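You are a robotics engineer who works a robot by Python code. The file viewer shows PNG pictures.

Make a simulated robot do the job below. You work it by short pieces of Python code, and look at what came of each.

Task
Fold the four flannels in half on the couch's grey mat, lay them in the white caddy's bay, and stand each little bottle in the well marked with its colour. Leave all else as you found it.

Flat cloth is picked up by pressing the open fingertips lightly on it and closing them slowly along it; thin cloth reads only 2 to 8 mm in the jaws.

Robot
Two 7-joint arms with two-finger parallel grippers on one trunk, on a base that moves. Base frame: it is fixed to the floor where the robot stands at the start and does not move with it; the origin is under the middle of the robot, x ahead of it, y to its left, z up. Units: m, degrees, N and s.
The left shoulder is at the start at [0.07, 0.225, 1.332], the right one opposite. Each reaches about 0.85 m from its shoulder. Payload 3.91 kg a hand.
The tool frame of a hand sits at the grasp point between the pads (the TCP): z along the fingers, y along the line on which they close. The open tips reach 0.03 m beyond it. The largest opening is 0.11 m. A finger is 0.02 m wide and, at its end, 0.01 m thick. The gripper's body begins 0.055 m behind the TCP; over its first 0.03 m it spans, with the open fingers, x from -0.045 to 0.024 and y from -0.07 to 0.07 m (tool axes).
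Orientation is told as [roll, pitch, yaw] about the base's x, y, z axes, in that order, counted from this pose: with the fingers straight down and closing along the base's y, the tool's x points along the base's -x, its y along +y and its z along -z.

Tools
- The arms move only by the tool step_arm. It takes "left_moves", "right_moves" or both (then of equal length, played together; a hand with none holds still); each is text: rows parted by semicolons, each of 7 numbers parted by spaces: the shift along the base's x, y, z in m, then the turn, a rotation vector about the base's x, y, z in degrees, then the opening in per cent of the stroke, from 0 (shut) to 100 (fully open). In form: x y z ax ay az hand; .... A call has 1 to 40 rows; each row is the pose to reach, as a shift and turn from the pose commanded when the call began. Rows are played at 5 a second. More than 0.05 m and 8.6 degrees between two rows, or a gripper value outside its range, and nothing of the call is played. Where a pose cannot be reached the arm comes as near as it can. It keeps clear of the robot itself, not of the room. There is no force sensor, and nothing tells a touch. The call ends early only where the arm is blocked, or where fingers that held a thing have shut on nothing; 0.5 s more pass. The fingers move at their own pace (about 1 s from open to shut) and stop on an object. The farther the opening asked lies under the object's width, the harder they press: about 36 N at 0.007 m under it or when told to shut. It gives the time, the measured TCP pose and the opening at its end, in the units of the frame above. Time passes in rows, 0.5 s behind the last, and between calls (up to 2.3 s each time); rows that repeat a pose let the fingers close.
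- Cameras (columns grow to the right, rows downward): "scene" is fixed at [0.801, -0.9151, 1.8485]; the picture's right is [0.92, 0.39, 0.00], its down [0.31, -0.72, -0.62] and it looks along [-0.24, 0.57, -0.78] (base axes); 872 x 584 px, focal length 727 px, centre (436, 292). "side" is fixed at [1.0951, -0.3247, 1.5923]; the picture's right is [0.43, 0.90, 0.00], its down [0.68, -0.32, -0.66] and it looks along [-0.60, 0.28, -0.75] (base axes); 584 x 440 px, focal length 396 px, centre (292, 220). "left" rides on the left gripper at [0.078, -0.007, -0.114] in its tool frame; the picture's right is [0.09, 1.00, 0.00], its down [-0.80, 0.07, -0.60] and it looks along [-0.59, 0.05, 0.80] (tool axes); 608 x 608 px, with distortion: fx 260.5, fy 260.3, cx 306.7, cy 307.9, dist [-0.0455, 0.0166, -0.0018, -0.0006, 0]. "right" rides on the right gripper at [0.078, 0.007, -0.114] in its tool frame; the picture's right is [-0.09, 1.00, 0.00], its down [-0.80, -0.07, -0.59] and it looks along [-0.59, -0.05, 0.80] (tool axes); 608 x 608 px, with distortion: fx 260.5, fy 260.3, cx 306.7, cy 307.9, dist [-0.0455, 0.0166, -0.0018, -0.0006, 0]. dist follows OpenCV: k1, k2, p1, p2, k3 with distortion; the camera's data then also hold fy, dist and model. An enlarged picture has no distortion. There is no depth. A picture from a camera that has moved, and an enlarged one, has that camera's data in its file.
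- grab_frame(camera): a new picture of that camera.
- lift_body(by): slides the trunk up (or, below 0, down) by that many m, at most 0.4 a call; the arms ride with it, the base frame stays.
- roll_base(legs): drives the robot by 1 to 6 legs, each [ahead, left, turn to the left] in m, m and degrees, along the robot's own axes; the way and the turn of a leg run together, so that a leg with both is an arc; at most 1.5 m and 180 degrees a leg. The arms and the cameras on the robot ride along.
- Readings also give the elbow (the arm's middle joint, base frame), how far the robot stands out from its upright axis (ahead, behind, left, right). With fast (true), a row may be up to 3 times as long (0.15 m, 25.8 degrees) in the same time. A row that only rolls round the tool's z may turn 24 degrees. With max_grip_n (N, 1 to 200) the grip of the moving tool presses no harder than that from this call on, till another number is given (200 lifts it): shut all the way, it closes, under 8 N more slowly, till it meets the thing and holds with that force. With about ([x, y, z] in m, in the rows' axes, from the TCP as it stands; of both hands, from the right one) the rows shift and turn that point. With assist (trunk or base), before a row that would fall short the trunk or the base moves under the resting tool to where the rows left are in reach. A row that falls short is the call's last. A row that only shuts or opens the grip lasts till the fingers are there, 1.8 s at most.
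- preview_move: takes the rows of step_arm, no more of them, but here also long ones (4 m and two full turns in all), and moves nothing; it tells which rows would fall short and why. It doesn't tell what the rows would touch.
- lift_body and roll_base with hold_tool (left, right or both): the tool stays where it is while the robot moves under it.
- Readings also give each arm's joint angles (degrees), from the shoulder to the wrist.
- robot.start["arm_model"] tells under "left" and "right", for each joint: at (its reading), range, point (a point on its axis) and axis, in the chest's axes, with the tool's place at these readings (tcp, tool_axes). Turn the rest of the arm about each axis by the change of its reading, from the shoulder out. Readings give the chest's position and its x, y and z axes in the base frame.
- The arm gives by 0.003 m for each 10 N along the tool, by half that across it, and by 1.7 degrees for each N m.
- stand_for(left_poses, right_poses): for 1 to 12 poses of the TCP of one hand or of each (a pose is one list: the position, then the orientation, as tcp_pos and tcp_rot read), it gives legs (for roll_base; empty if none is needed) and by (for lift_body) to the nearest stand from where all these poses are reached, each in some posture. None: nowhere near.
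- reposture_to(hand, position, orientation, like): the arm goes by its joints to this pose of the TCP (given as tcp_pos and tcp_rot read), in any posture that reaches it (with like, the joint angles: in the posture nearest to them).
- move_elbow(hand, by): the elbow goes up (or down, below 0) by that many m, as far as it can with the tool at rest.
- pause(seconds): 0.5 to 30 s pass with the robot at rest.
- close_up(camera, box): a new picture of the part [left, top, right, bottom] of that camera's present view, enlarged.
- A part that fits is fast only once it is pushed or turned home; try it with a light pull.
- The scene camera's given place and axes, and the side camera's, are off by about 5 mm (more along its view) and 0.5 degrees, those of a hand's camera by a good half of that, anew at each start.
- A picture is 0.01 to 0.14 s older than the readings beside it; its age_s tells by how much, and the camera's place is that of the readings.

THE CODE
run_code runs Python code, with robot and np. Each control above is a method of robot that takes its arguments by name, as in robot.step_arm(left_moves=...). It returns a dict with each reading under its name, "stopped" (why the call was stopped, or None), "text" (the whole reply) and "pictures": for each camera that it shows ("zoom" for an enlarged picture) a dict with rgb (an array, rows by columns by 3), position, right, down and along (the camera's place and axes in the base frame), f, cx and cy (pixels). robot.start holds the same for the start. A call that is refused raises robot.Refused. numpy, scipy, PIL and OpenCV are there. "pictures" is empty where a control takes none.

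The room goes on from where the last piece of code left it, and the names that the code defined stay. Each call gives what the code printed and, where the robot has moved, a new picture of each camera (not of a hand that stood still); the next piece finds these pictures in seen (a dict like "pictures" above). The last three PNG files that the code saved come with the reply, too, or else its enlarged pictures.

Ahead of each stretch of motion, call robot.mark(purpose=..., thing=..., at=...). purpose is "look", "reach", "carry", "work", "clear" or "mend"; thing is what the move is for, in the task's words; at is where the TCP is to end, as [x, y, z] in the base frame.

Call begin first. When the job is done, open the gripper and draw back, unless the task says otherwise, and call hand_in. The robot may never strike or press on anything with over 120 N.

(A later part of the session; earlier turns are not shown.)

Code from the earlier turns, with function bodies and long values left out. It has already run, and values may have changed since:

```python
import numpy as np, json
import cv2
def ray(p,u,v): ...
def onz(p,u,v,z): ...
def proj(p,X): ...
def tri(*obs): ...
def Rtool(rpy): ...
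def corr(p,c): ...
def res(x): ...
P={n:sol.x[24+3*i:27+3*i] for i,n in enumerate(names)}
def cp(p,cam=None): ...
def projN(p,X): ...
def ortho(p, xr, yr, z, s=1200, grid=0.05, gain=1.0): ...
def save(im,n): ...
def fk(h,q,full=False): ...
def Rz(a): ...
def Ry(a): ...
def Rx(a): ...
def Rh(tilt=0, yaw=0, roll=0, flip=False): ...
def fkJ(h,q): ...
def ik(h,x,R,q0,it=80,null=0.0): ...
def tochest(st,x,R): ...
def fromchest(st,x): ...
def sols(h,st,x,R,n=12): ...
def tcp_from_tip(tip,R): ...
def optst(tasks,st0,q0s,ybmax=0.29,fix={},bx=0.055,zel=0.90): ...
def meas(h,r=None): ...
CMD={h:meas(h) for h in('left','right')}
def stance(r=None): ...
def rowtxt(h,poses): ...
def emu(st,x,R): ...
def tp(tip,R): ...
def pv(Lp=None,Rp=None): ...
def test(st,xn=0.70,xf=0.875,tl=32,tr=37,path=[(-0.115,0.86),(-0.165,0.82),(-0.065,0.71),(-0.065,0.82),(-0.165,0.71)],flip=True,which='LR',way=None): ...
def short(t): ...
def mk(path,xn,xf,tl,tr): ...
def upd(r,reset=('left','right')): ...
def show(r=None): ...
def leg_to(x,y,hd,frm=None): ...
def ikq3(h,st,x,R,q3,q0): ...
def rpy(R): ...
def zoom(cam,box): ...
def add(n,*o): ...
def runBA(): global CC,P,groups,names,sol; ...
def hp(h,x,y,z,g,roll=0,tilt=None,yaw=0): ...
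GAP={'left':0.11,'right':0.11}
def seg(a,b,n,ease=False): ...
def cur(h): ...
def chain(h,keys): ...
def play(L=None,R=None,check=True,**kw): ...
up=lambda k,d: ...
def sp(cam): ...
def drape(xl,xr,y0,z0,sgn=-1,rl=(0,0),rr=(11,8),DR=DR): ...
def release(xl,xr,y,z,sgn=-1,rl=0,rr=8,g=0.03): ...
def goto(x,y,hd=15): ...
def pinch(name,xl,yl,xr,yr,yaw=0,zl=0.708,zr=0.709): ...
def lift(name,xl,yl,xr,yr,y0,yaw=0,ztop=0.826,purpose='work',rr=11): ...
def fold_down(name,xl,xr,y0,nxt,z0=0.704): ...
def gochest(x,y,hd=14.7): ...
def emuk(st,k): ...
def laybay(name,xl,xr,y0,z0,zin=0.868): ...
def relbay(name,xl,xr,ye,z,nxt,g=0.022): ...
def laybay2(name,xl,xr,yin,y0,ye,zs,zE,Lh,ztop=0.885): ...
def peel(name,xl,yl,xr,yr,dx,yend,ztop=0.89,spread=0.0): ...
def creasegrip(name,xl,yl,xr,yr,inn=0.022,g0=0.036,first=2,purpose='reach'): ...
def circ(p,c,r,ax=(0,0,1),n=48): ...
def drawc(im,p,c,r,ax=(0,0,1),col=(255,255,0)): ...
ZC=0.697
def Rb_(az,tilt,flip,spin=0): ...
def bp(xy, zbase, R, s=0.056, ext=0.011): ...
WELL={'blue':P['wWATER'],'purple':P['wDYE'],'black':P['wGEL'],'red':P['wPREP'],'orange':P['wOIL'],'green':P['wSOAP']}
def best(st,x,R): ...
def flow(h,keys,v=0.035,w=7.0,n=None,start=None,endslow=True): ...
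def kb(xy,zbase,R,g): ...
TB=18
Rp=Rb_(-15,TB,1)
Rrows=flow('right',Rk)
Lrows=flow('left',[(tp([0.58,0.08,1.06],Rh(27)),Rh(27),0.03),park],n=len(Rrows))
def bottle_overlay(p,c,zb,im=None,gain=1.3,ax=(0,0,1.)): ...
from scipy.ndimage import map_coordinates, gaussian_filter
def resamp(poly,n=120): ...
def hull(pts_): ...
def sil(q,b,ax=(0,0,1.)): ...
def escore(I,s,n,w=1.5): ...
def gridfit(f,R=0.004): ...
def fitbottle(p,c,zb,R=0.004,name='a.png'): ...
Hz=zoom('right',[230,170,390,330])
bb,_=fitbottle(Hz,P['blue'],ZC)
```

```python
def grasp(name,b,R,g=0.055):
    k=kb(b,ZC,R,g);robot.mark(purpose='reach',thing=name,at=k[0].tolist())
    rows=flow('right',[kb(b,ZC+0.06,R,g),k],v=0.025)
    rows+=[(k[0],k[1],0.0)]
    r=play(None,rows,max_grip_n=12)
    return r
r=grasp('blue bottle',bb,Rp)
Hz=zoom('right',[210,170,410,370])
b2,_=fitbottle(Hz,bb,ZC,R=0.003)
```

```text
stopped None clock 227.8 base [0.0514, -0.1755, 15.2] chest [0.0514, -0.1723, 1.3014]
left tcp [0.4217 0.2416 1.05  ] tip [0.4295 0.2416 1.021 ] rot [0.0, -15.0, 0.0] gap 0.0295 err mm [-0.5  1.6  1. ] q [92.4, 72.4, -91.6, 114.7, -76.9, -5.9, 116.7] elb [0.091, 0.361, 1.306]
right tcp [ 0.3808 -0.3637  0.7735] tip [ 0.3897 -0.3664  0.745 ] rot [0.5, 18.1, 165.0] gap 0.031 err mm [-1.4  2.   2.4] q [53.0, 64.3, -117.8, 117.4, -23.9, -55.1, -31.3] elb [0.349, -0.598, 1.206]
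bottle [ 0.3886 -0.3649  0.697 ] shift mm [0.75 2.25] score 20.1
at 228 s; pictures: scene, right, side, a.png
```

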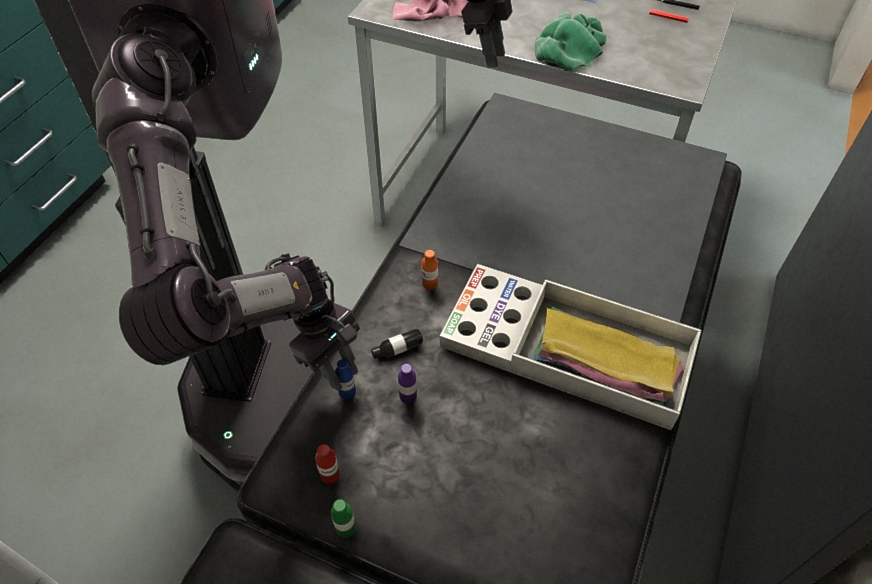

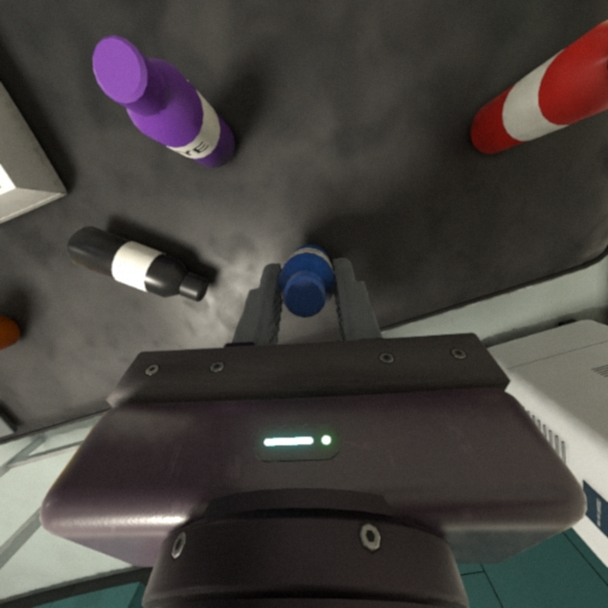

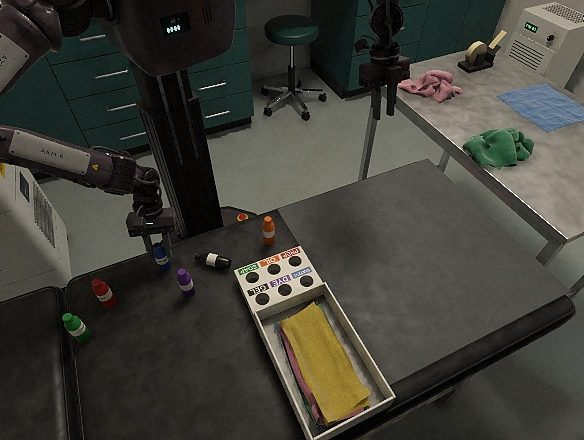

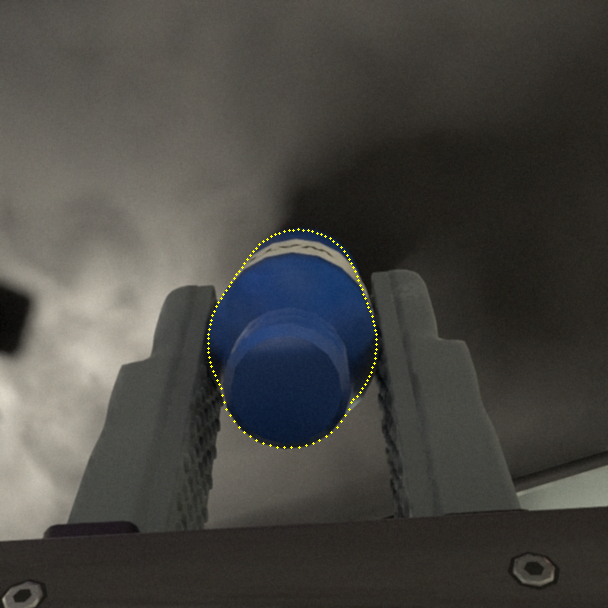

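```python
HOLD={}
def sethold(b,ax=(0,0,1.)):
    p,R=meas('right');HOLD['b']=R.T@(np.array(b)-p);HOLD['ax']=R.T@np.array(ax,float);HOLD['R']=R;print('in hand',HOLD['b'],HOLD['ax'])
def rebase():
    # my record of the commanded pose is set to the reading at rest in free air
    CMD['right']=meas('right')
def kh(xy,zb,R,g=0.0): return (np.array([xy[0],xy[1],zb])-R@HOLD['b'],R,g)
def fitwells(p,names_,R=0.003,name='b.png',z=0.7337):
    q=cp(p);I=gaussian_filter(p['rgb'].astype(float),(1,1,0));res_={}
    im=np.clip(p['rgb']*1.1,0,255).astype('u1').copy()
    def ring(c):
        s=circ(q,[c[0],c[1],z],0.0175,n=73)[:-1];t=np.roll(s,-1,0)-np.roll(s,1,0);n=np.stack([t[:,1],-t[:,0]],1);return s,n/np.linalg.norm(n,axis=1)[:,None]
    for n in names_:
        c=WELL[n][:2];d,sc=gridfit(lambda d:escore(I,*ring(c+d)),R);res_[n]=(d,sc);print('well',n,d*1000,round(sc,1))
        for x,y in ring(c+d)[0]: cv2.circle(im,(int(x),int(y)),1,(255,0,0),-1)
    if name: save(im,name)
    return res_
sethold(b2);rebase()
Rw=Rz(35)@HOLD['R']
w=WELL['blue']
keys=[kh(b2,0.745,HOLD['R']),kh(b2[:2]*0.8+w[:2]*0.2,0.785,Rz(6)@HOLD['R']),kh(b2[:2]*0.15+w[:2]*0.85,0.782,Rz(30)@HOLD['R']),kh(w,0.746,Rw)]
robot.mark(purpose='carry',thing='blue bottle',at=kh(w,0.703,Rw)[0].tolist())
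r=play(None,flow('right',keys))
Hz=zoom('right',[200,130,520,450])
fw=fitwells(Hz,['purple','black','orange','red'])
p_,R_=meas('right');print('expect base',p_+R_@HOLD['b'],R_@HOLD['ax'])
Hz2=zoom('right',[210,170,410,370]);bh=p_+R_@HOLD['b'];b3,_=fitbottle(Hz2,bh,bh[2],R=0.002)
Sz=zoom('scene',[470,230,580,320]);save(Sz['rgb'],'c.png')
```

```text
in hand [-0.0163 -0.0015  0.0752] [ 0.3107  0.0083 -0.9505]
stopped None clock 232.2 base [0.0514, -0.1755, 15.2] chest [0.0526, -0.1701, 1.3006]
left tcp [0.4211 0.2426 1.0495] tip [0.4289 0.2425 1.0205] rot [-0.1, -15.0, 0.0] gap 0.0295 err mm [-1.1  2.6  0.5] q [92.6, 72.6, -91.5, 115.2, -77.1, -5.9, 116.9] elb [0.089, 0.361, 1.305]
right tcp [ 0.6054 -0.059   0.8217] tip [ 0.6142 -0.056   0.7932] rot [0.4, 18.0, -159.9] gap 0.031 err mm [ 0.4 -0.9 -0.8] q [68.6, 12.3, -100.9, 64.1, -53.4, -25.1, -48.1] elb [0.451, -0.345, 1.189]
well purple [-0.25  0.  ] 18.0
well black [-0.5  1. ] 26.9
well orange [-1.75  2.75] 5.8
well red [3.75 2.  ] 17.9
expect base [ 0.6124 -0.0554  0.7452] [ 0.0022 -0.001   1.    ]
bottle [ 0.6129 -0.0557  0.7452] shift mm [ 0.5  -0.25] score 24.5
at 232 s; pictures: scene, right, side, b.png, a.png, c.png
```

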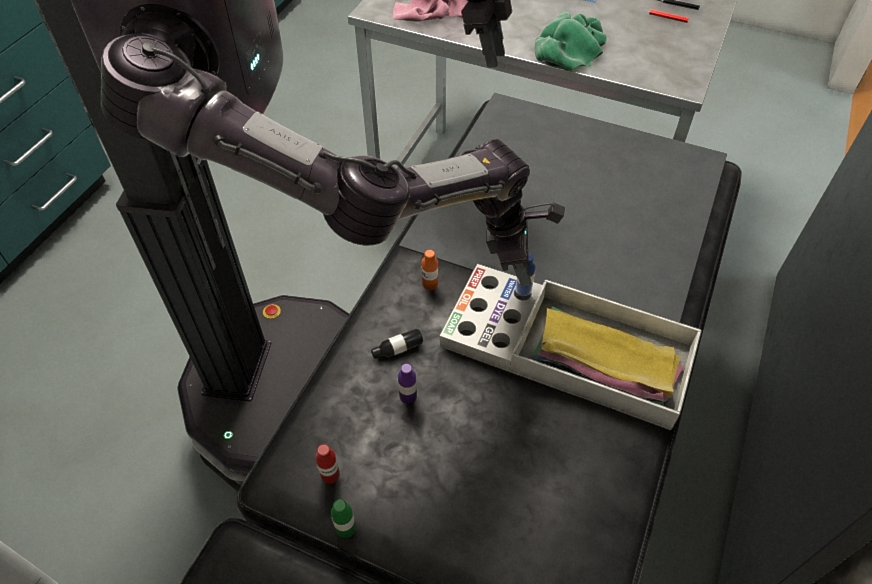

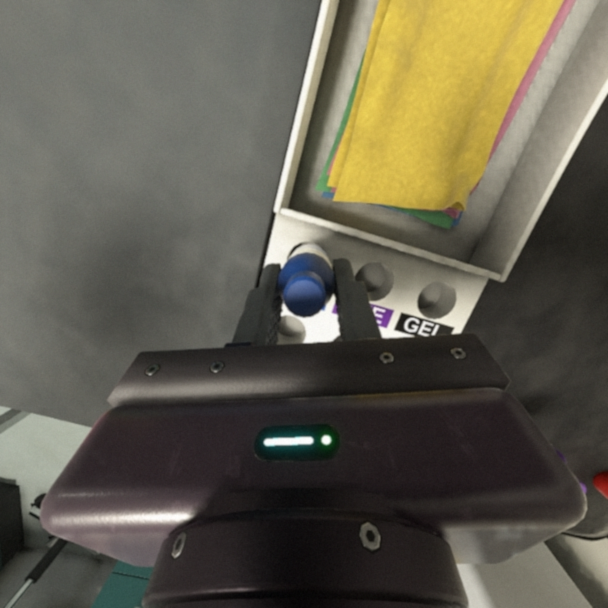

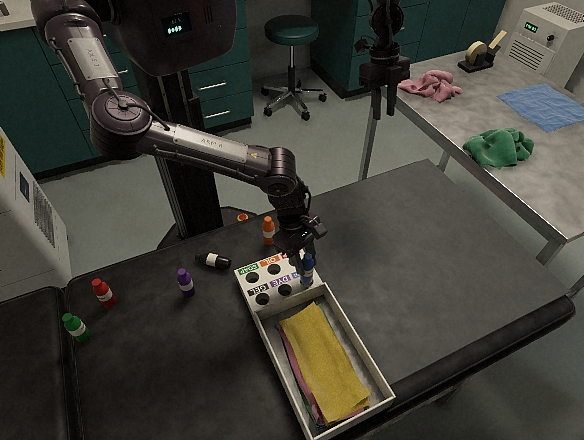

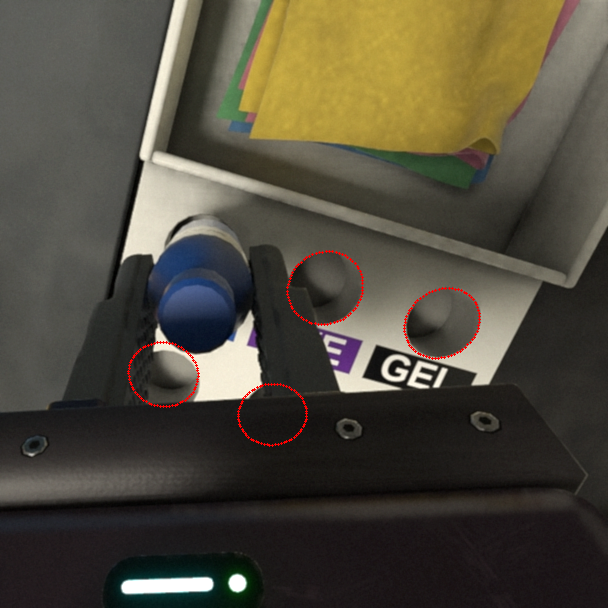

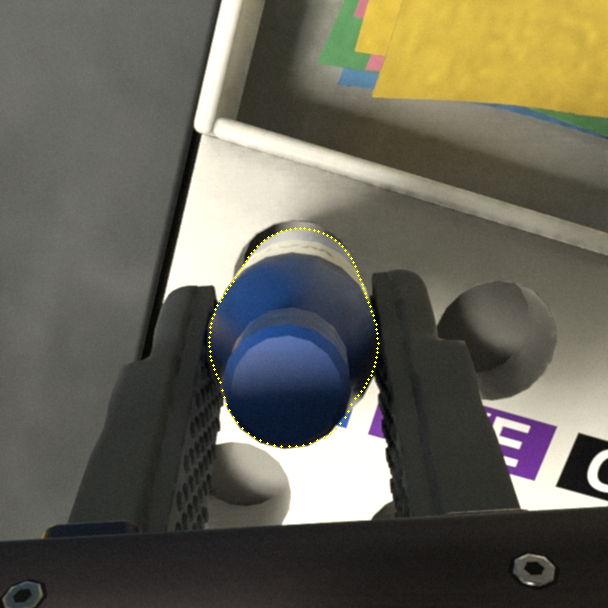

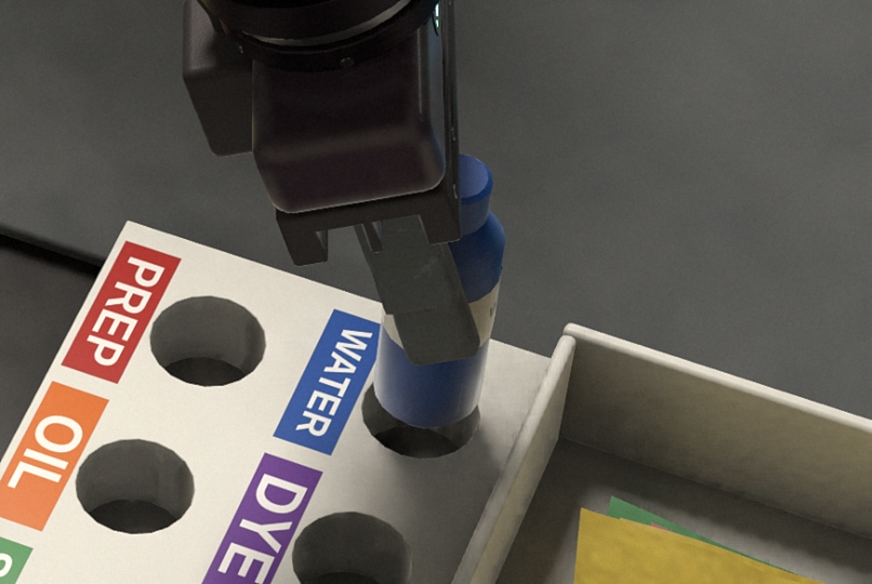

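```python
show()
print(HOLD, CMD, GAP)
q=zoom('right',[210,170,410,370]); save(q['rgb'],'a.png')
q2=zoom('side',[150,100,450,326]); save(q2['rgb'],'b.png')
```

```text
stopped None clock 232.2 base [0.0514, -0.1755, 15.2] chest [0.0526, -0.1701, 1.3006]
left tcp [0.4211 0.2426 1.0495] tip [0.4289 0.2425 1.0205] rot [-0.1, -15.0, 0.0] gap 0.0295 err mm [-1.1  2.6  0.5] q [92.6, 72.6, -91.5, 115.2, -77.1, -5.9, 116.9] elb [0.089, 0.361, 1.305]
right tcp [ 0.6054 -0.059   0.8217] tip [ 0.6142 -0.056   0.7932] rot [0.4, 18.0, -159.9] gap 0.031 err mm [ 0.4 -0.9 -0.8] q [68.6, 12.3, -100.9, 64.1, -53.4, -25.1, -48.1] elb [0.451, -0.345, 1.189]
{'b': array([-0.0163, -0.0015,  0.0752]), 'ax': array([ 0.3107,  0.0083, -0.9505]), 'R': array([[ 0.9181, -0.2614,  0.2978],
       [-0.246 , -0.9652, -0.0888],
       [ 0.3107,  0.0083, -0.9505]])} {'left': (array([0.4222, 0.24  , 1.049 ]), array([[-0.9659,  0.    ,  0.2588],
       [ 0.    ,  1.    ,  0.    ],
       [-0.2588,  0.    , -0.9659]])), 'right': (array([ 0.605 , -0.0581,  0.8225]), array([[ 0.8932,  0.3395,  0.2949],
       [ 0.3251, -0.9406,  0.0981],
       [ 0.3107,  0.0083, -0.9505]]))} {'left': 0.03, 'right': 0.0}
at 232 s; pictures: a.png, b.png
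```

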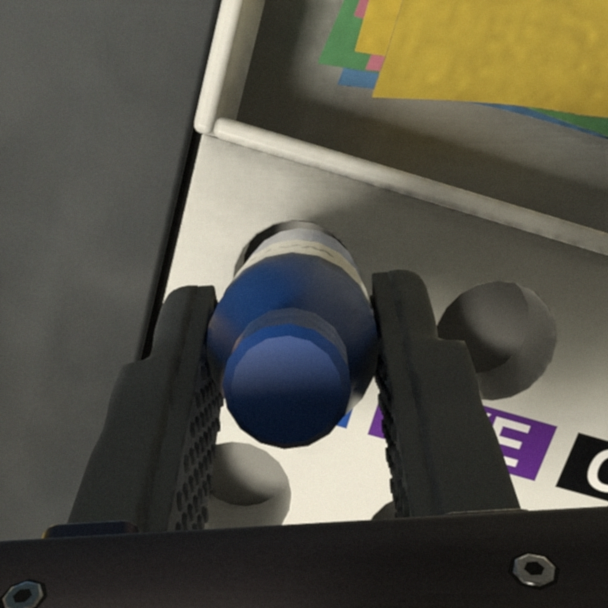

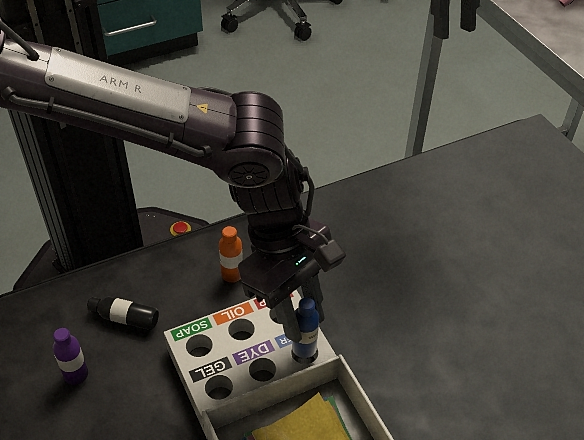

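```python
p0,R0=CMD['right']
d=np.array([-0.0008,0.0011,0])
end=p0+d+[0,0,-(0.7452-0.7035)]
robot.mark(purpose='carry',thing='blue bottle',at=end.tolist())
rows=[(p0+d*0.8+[0,0,-0.005],R0,0.0),(p0+d+[0,0,-0.012],R0,0.0),(p0+d+[0,0,-0.021],R0,0.0),(p0+d+[0,0,-0.031],R0,0.0),(p0+d+[0,0,-0.038],R0,0.0),(end,R0,0.0)]
r=play(None,rows)
q=zoom('right',[210,170,410,370]); save(q['rgb'],'a.png')
q2=zoom('side',[240,220,360,310]); save(q2['rgb'],'b.png')
```

```text
stopped None clock 233.8 base [0.0514, -0.1755, 15.2] chest [0.0517, -0.1706, 1.3008]
left tcp [0.4205 0.2422 1.05  ] tip [0.4283 0.2421 1.021 ] rot [-0.1, -15.0, 0.0] gap 0.0295 err mm [-1.7  2.2  1. ] q [92.6, 72.6, -91.5, 115.2, -77.1, -5.9, 116.9] elb [0.089, 0.361, 1.305]
right tcp [ 0.6051 -0.0581  0.7808] tip [ 0.6139 -0.0551  0.7523] rot [0.4, 18.1, -159.9] gap 0.031 err mm [ 0.9 -1.1  0. ] q [64.8, 8.9, -103.2, 56.3, -47.6, -23.7, -52.0] elb [0.44, -0.329, 1.169]
at 234 s; pictures: scene, right, side, a.png, b.png
```

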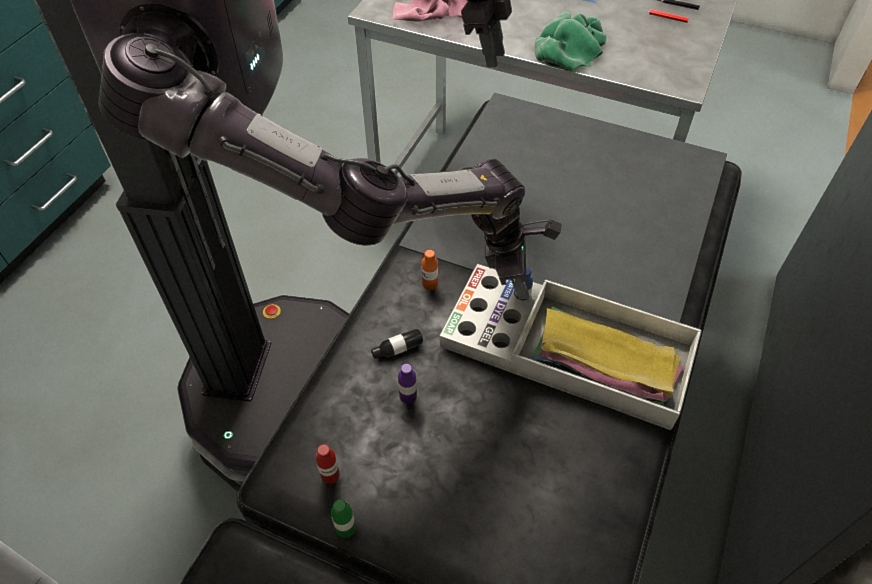

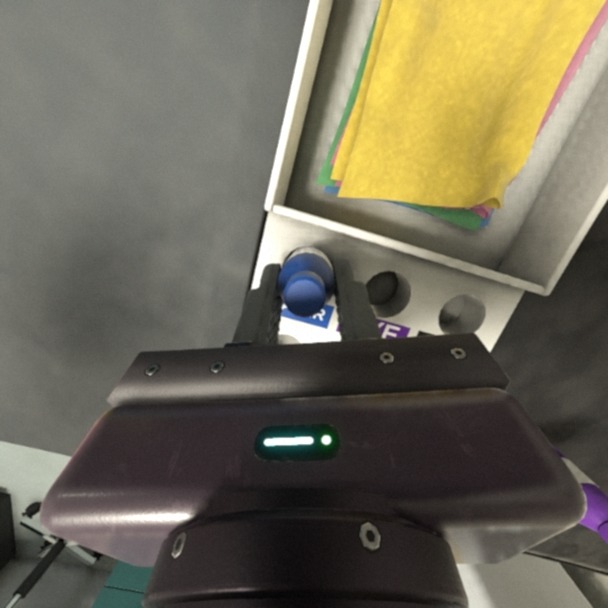

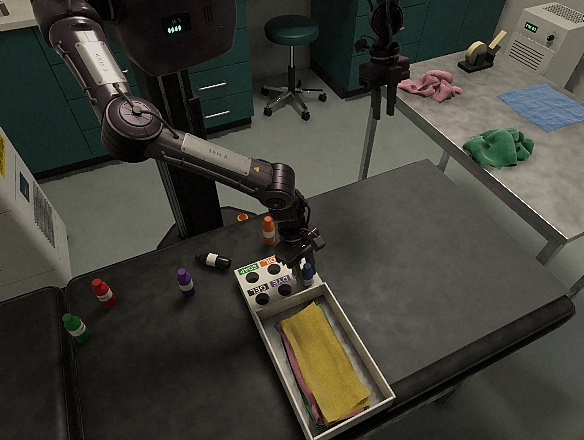

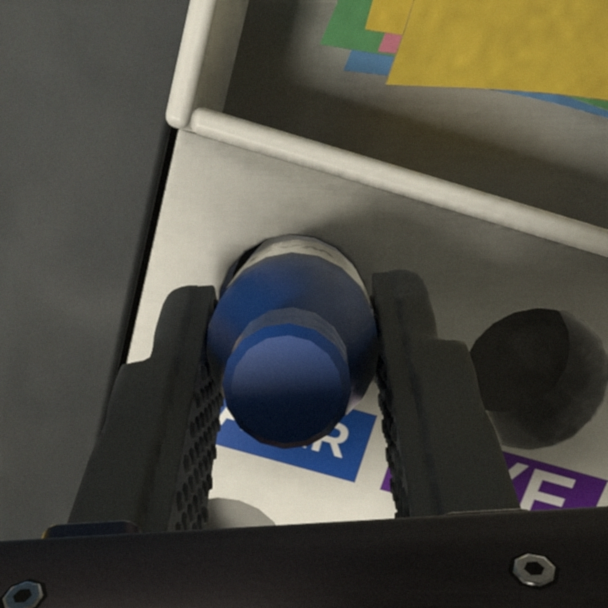

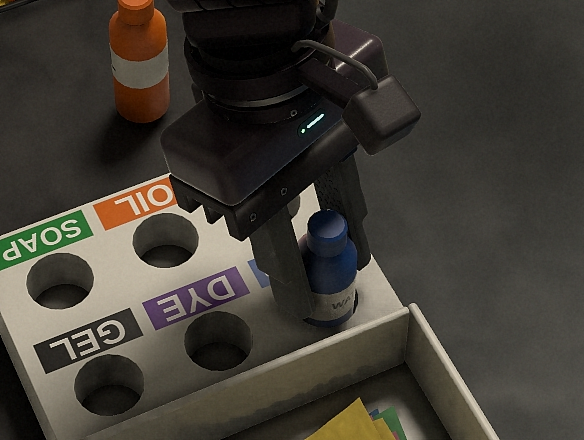

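```python
p0,R0=CMD['right']
robot.mark(purpose='clear',thing='blue bottle',at=(p0+[0,0,0.07]).tolist())
Rp=Rb_(5,TB,1)
hov=kb(P['purple'],ZC+0.10,Rp,0.055)
rows=[(p0,R0,0.044)]
rest=flow('right',[(p0+[0,0,0.035],R0,0.044),(p0+[-0.004,-0.003,0.075],R0,0.046),(p0+[-0.035,-0.06,0.105],Rz(-4)@R0,0.05),hov],v=0.035,start=(p0,R0,0.044))
n1=next(i for i,r_ in enumerate(rest) if r_[0][2]>p0[2]+0.07)
for r_ in rest: print(np.round(r_[0],3),round(r_[2],3))
print(pv(None,rows+rest))
```

```text
[ 0.604 -0.057  0.798] 0.044
[ 0.604 -0.057  0.82 ] 0.044
[ 0.602 -0.059  0.847] 0.045
[ 0.595 -0.067  0.867] 0.047
[ 0.58  -0.095  0.882] 0.049
[ 0.566 -0.125  0.886] 0.05
[ 0.553 -0.153  0.886] 0.051
[ 0.54  -0.182  0.885] 0.052
[ 0.528 -0.211  0.884] 0.052
[ 0.517 -0.24   0.883] 0.053
[ 0.507 -0.267  0.88 ] 0.054
[ 0.499 -0.292  0.877] 0.054
[ 0.492 -0.314  0.874] 0.055
[ 0.487 -0.332  0.871] 0.055
every row is in reach
at 234 s; pictures: scene, side
```

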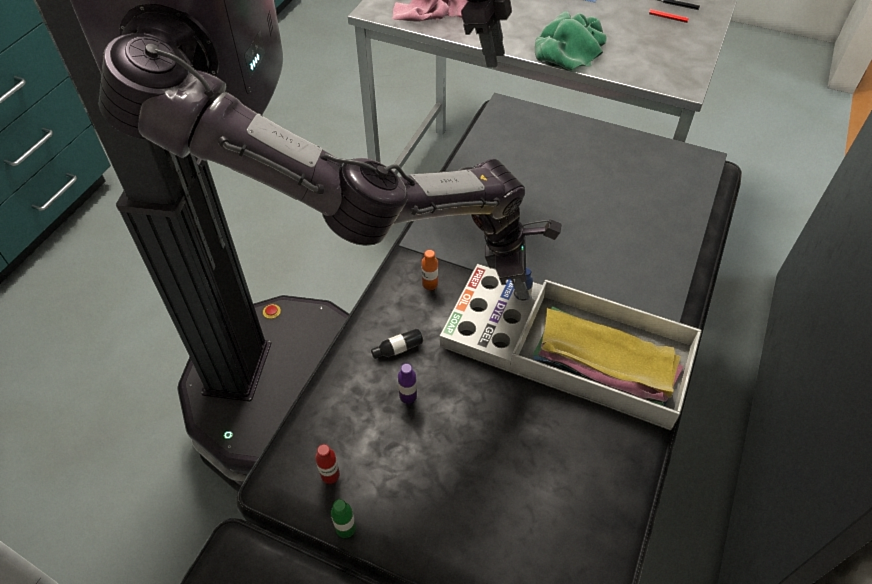

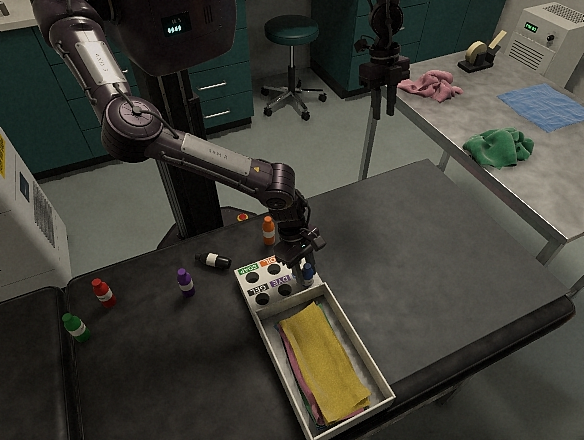

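```python
def release(name,g=0.044,dz=0.072):
    p0,R0=CMD['right']
    robot.mark(purpose='clear',thing=name,at=(p0+[0,0,dz]).tolist())
    rows=[(p0,R0,g)]+flow('right',[(p0+[0,0,dz],R0,g)],v=0.035,start=(p0,R0,g))
    return play(None,rows)
r=release('blue bottle')
p0,R0=CMD['right']
hov=kb(P['purple'],ZC+0.10,Rp,0.055)
robot.mark(purpose='reach',thing='purple bottle',at=hov[0].tolist())
r=play(None,flow('right',[(0.75*p0+0.25*hov[0]+[0,0,0.022],Rz(-4)@R0,0.048),hov],v=0.04))
q=zoom('right',[230,170,390,330]); bP,im=fitbottle(q,P['purple'],ZC)
```

```text
stopped None clock 235.7 base [0.0514, -0.1755, 15.2] chest [0.0524, -0.1703, 1.3006]
left tcp [0.421  0.2426 1.0495] tip [0.4288 0.2425 1.0205] rot [-0.1, -15.0, 0.0] gap 0.0295 err mm [-1.2  2.6  0.5] q [92.6, 72.6, -91.5, 115.2, -77.1, -5.9, 116.9] elb [0.089, 0.361, 1.305]
right tcp [ 0.6045 -0.0583  0.8517] tip [ 0.6133 -0.0553  0.8232] rot [0.5, 18.1, -159.9] gap 0.0439 err mm [ 0.3 -1.3 -1.1] q [70.9, 14.1, -98.4, 68.5, -57.9, -26.1, -45.6] elb [0.456, -0.353, 1.201]
stopped None clock 238.5 base [0.0514, -0.1755, 15.2] chest [0.0519, -0.172, 1.3001]
left tcp [0.4216 0.2419 1.0496] tip [0.4293 0.2419 1.0206] rot [0.0, -14.9, 0.0] gap 0.0295 err mm [-0.6  1.9  0.6] q [92.6, 72.4, -91.5, 114.8, -77.1, -5.8, 116.8] elb [0.09, 0.361, 1.305]
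right tcp [ 0.4876 -0.3337  0.8699] tip [ 0.4968 -0.3327  0.8414] rot [-0.3, 17.9, -174.8] gap 0.0538 err mm [ 0.8 -1.6 -1.2] q [66.5, 69.5, -103.0, 120.4, -49.2, -38.4, -41.4] elb [0.352, -0.609, 1.247]
bottle [ 0.4922 -0.3298  0.697 ] shift mm [-0.5   1.75] score 23.2
at 239 s; pictures: scene, right, side, a.png
```

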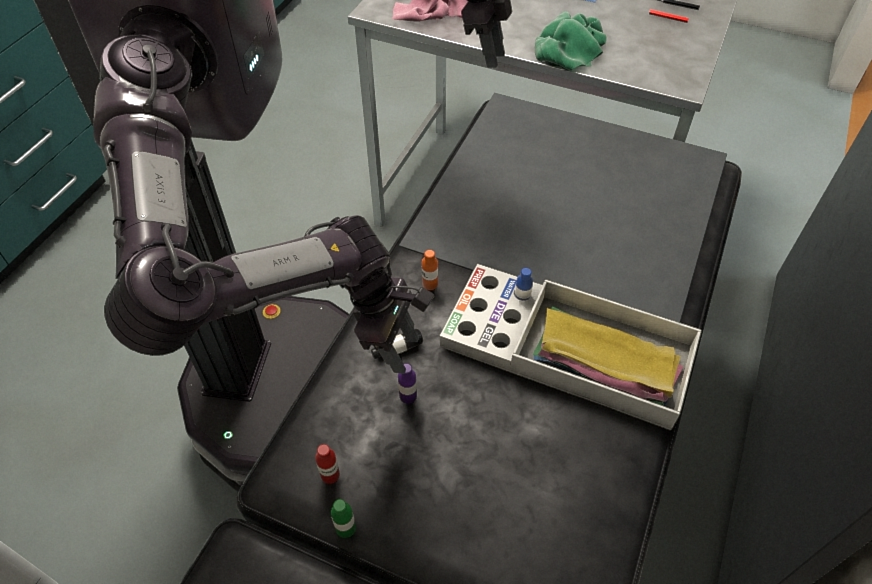

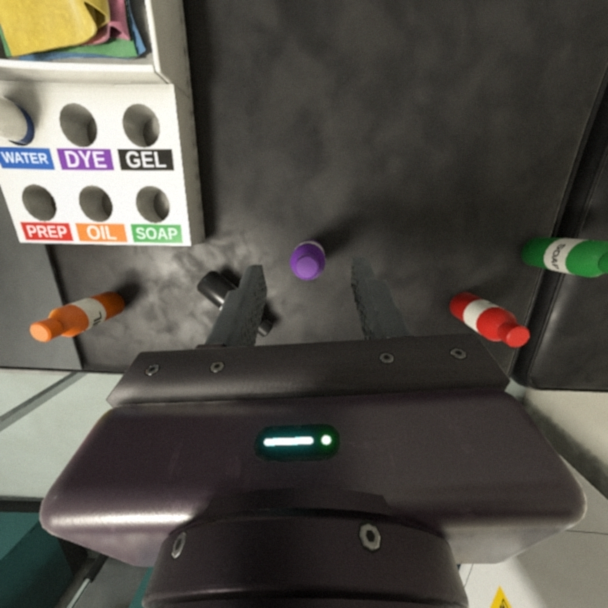

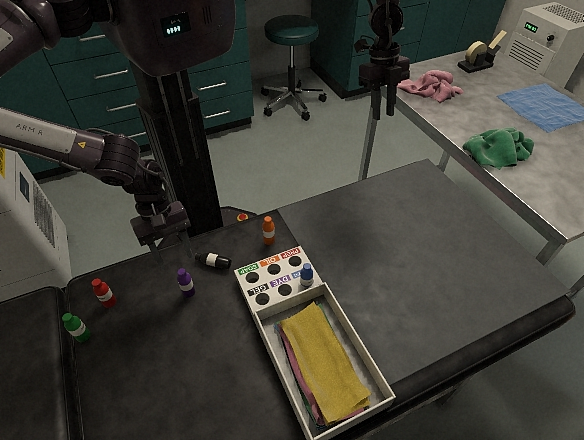

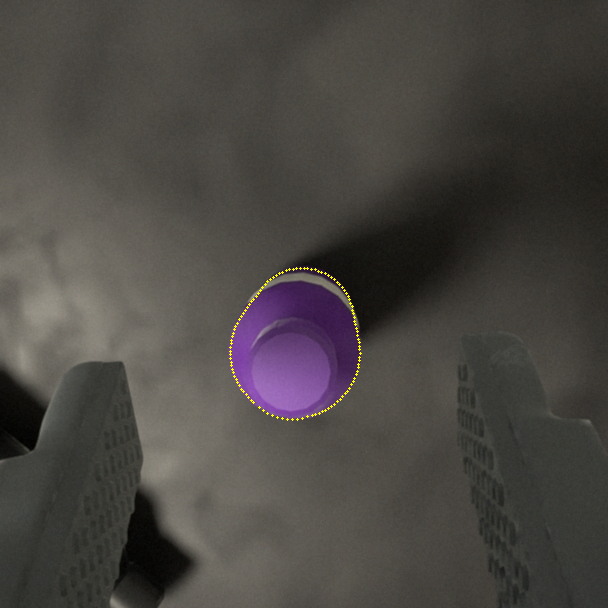

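```python
qb0=zoom('right',[170,240,310,380]); save(qb0['rgb'],'b.png')
qw=zoom('right',[0,70,200,270])
rebase()
r=grasp('purple bottle',bP,Rp)
q=zoom('right',[210,170,410,370]); bP2,im=fitbottle(q,bP,ZC)
```

```text
stopped None clock 242.4 base [0.0514, -0.1755, 15.2] chest [0.0518, -0.1721, 1.3015]
left tcp [0.4212 0.2417 1.0498] tip [0.429  0.2417 1.0208] rot [0.0, -15.0, 0.0] gap 0.0295 err mm [-1.   1.7  0.8] q [92.4, 72.5, -91.6, 114.9, -76.9, -6.0, 116.7] elb [0.09, 0.361, 1.306]
right tcp [ 0.4853 -0.3302  0.7716] tip [ 0.4945 -0.3294  0.7431] rot [0.0, 17.9, -175.2] gap 0.0311 err mm [-1.   0.1  0.5] q [57.5, 59.5, -109.8, 105.1, -29.9, -39.3, -50.8] elb [0.372, -0.577, 1.205]
bottle [ 0.4919 -0.3288  0.697 ] shift mm [-0.25  1.  ] score 21.5
at 242 s; pictures: scene, right, side, b.png, a.png
```

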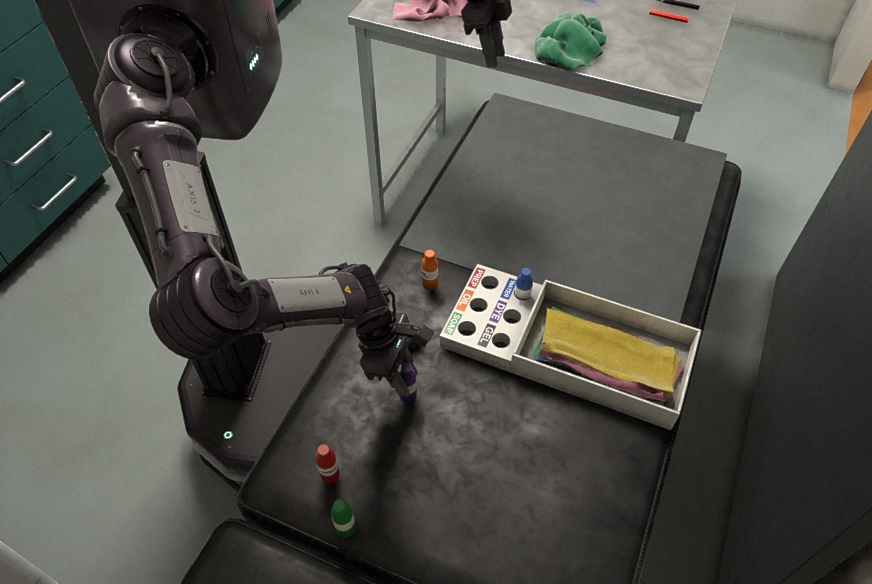

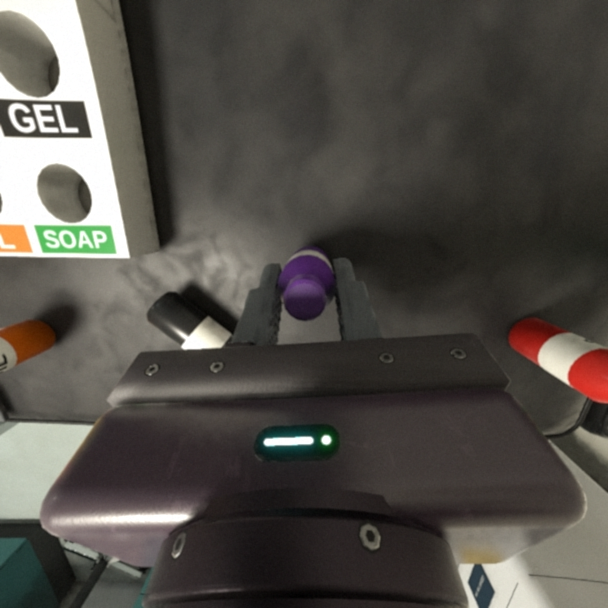

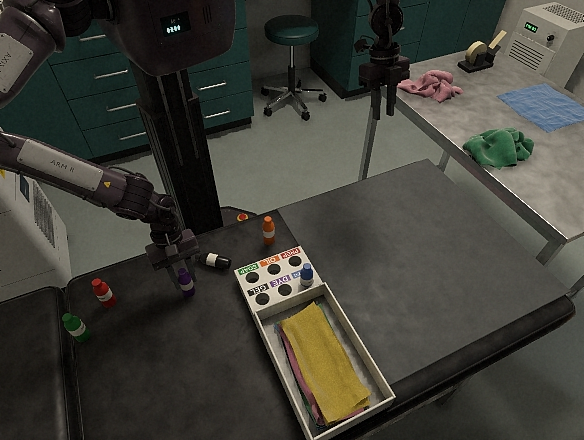

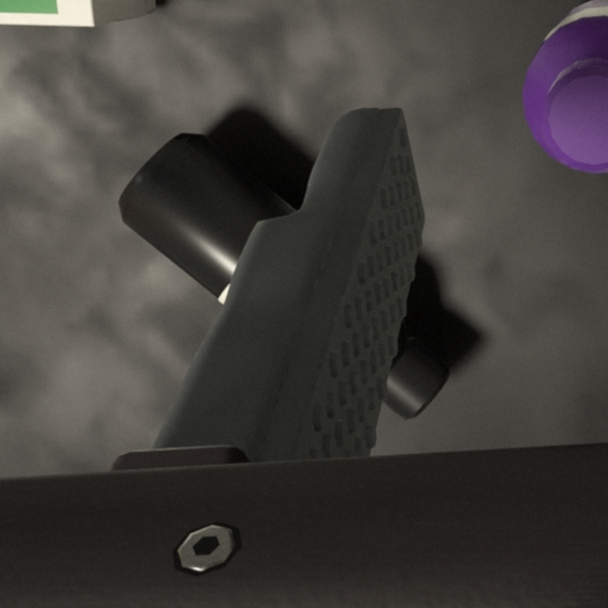

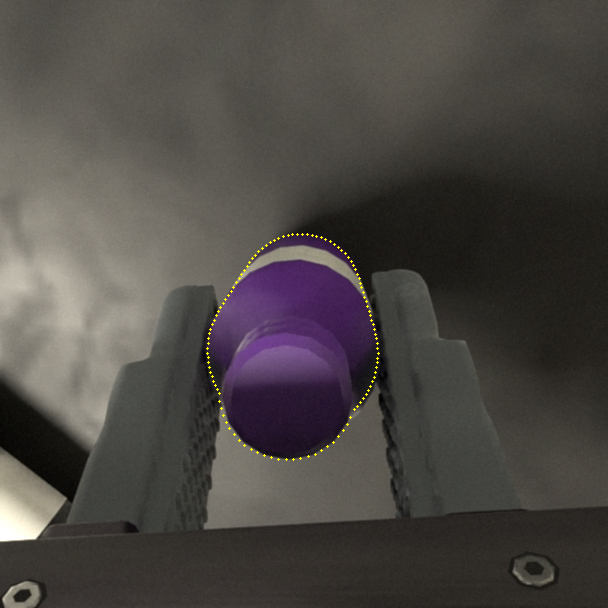

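```python
def carry(name,col,b,dyaw,zc=0.775,via=None,zh=0.746):
    sethold(b);rebase()
    R0=HOLD['R'];R1=Rz(dyaw)@R0;w=WELL[col][:2];b=np.array(b[:2])
    u=(w-b)/np.linalg.norm(w-b)
    keys=[kh(b+u*0.002,ZC+0.03,R0),kh(b+u*0.03,zc-0.005,Rz(dyaw*0.1)@R0)]
    if via is not None: keys+= [kh(v_[:2],v_[2],Rz(dyaw*v_[3])@R0) for v_ in via]
    keys+=[kh(w-u*0.02,zc,Rz(dyaw*0.95)@R0),kh(w,zh+0.008,R1),kh(w,zh,R1)]
    robot.mark(purpose='carry',thing=name,at=keys[-1][0].tolist())
    return play(None,flow('right',keys,v=0.035))
def checkover(col):
    p,R=meas('right');bb=p+R@HOLD['b'];print('base by hand',bb,'axis',R@HOLD['ax'])
    q=zoom('right',[210,170,410,370]);b2,im=fitbottle(q,bb,bb[2])
    return q,bb,b2
r=carry('purple bottle','purple',bP2,15)
q,bb,b2=checkover('purple')
print('well',WELL['purple'])
fw=fitwells(q,['purple','black'])
q2=zoom('side',[240,230,340,305]); save(q2['rgb'],'c.png')
```

```text
in hand [-0.0165 -0.0008  0.0731] [ 0.3074 -0.     -0.9516]
stopped None clock 245.3 base [0.0514, -0.1755, 15.2] chest [0.0526, -0.1709, 1.3013]
left tcp [0.421  0.2422 1.0497] tip [0.4288 0.2421 1.0207] rot [-0.1, -15.0, 0.0] gap 0.0295 err mm [-1.2  2.2  0.7] q [92.5, 72.6, -91.5, 115.2, -77.0, -6.0, 116.9] elb [0.089, 0.361, 1.306]
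right tcp [ 0.6067 -0.1172  0.8207] tip [ 0.6154 -0.1142  0.7922] rot [0.2, 17.9, -160.2] gap 0.031 err mm [1.  0.5 0.1] q [67.6, 23.2, -99.7, 73.7, -52.0, -26.9, -50.6] elb [0.451, -0.402, 1.19]
base by hand [ 0.6128 -0.1144  0.7461] axis [-0.0011  0.0031  1.    ]
bottle [ 0.6133 -0.1144  0.7461] shift mm [0.5 0. ] score 24.3
well [ 0.6118 -0.1146  0.7337]
well purple [-1.25  0.25] 16.6
well black [-0.75  0.75] 18.6
at 245 s; pictures: scene, right, side, a.png, b.png, c.png
```

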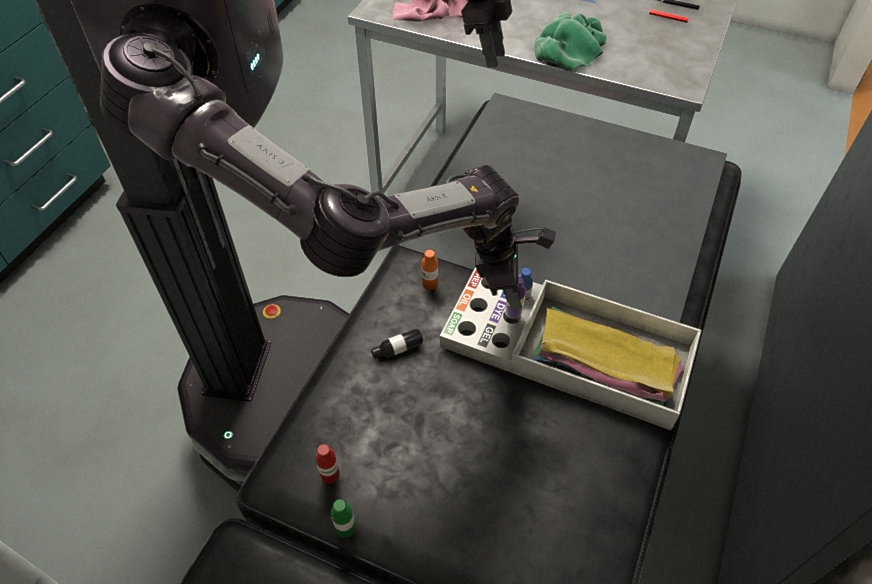

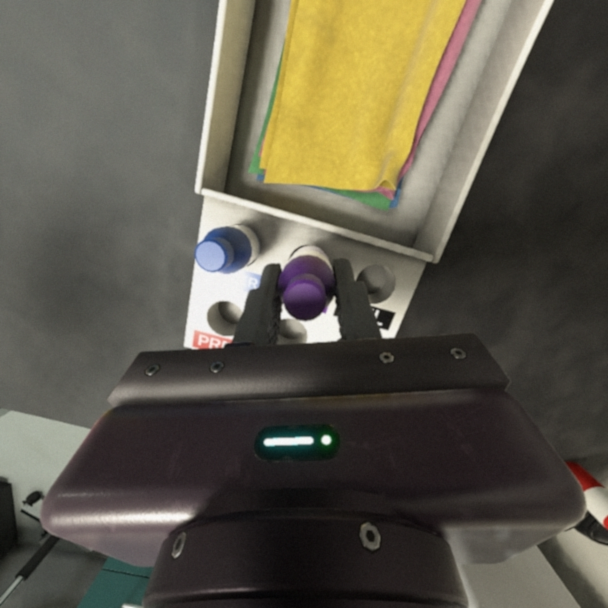

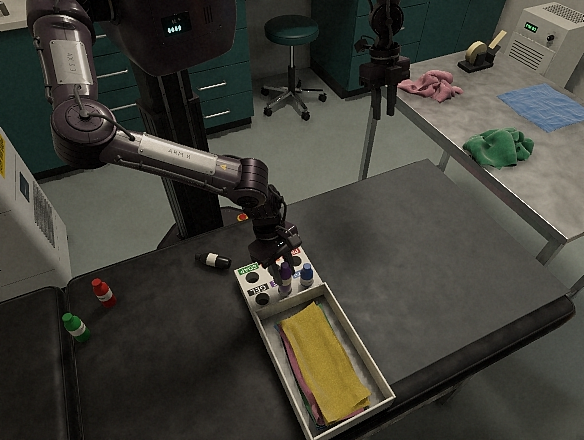

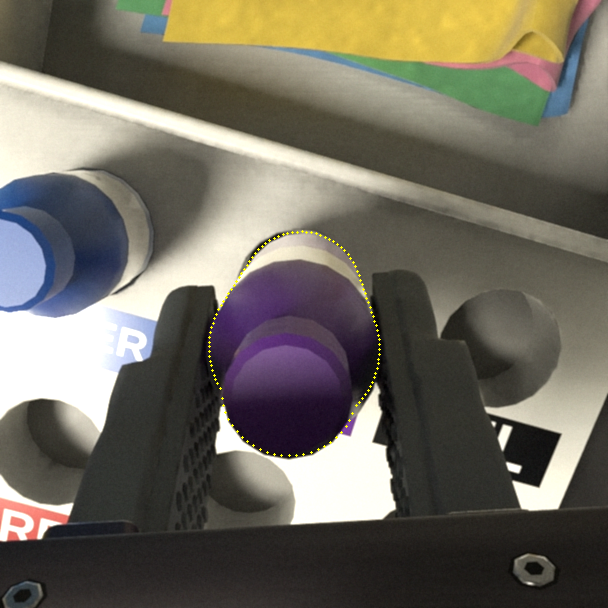

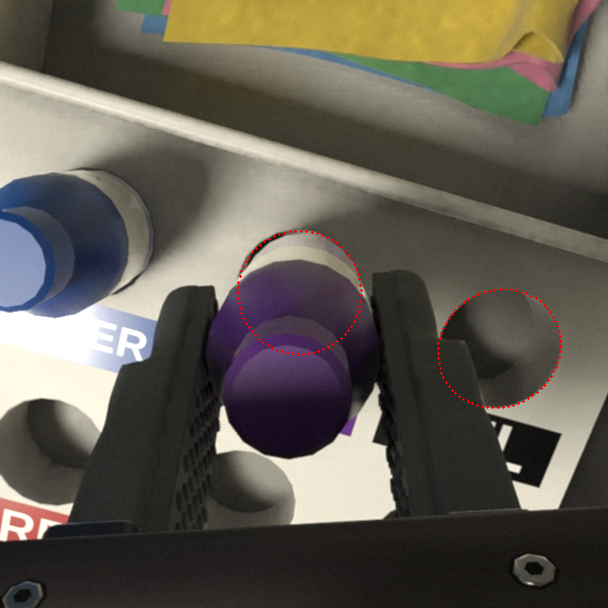

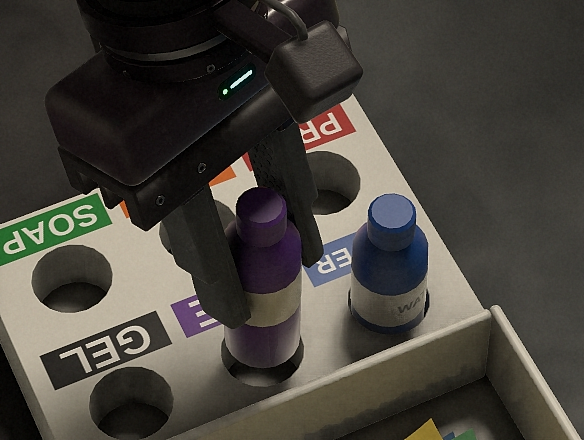

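```python
def insert(name,d,zb,zend=0.7035):
    p0,R0=CMD['right'];d=np.array([d[0],d[1],0]);D=zb-zend
    end=p0+d-[0,0,D]
    robot.mark(purpose='carry',thing=name,at=end.tolist())
    rows=[(p0+d*f-[0,0,D*s],R0,0.0) for f,s in[(0.9,0.1),(1,0.27),(1,0.5),(1,0.74),(1,0.92),(1,1)]]
    return play(None,rows)
r=insert('purple bottle',(-0.0015,0.0002),0.7461)
q=zoom('right',[210,170,410,370]); save(q['rgb'],'a.png')
q2=zoom('side',[240,230,340,305]); save(q2['rgb'],'c.png')
```

```text
stopped None clock 246.7 base [0.0514, -0.1755, 15.2] chest [0.0524, -0.1707, 1.3013]
left tcp [0.4209 0.2424 1.0497] tip [0.4287 0.2423 1.0207] rot [-0.1, -15.0, 0.0] gap 0.0295 err mm [-1.3  2.4  0.7] q [92.5, 72.6, -91.5, 115.2, -77.0, -6.0, 116.9] elb [0.089, 0.361, 1.306]
right tcp [ 0.605  -0.1169  0.779 ] tip [ 0.6138 -0.1139  0.7505] rot [0.2, 18.0, -160.3] gap 0.0311 err mm [0.8 0.6 1. ] q [63.8, 20.3, -101.9, 67.1, -45.9, -26.0, -54.2] elb [0.444, -0.389, 1.171]
at 247 s; pictures: scene, right, side, a.png, c.png
```

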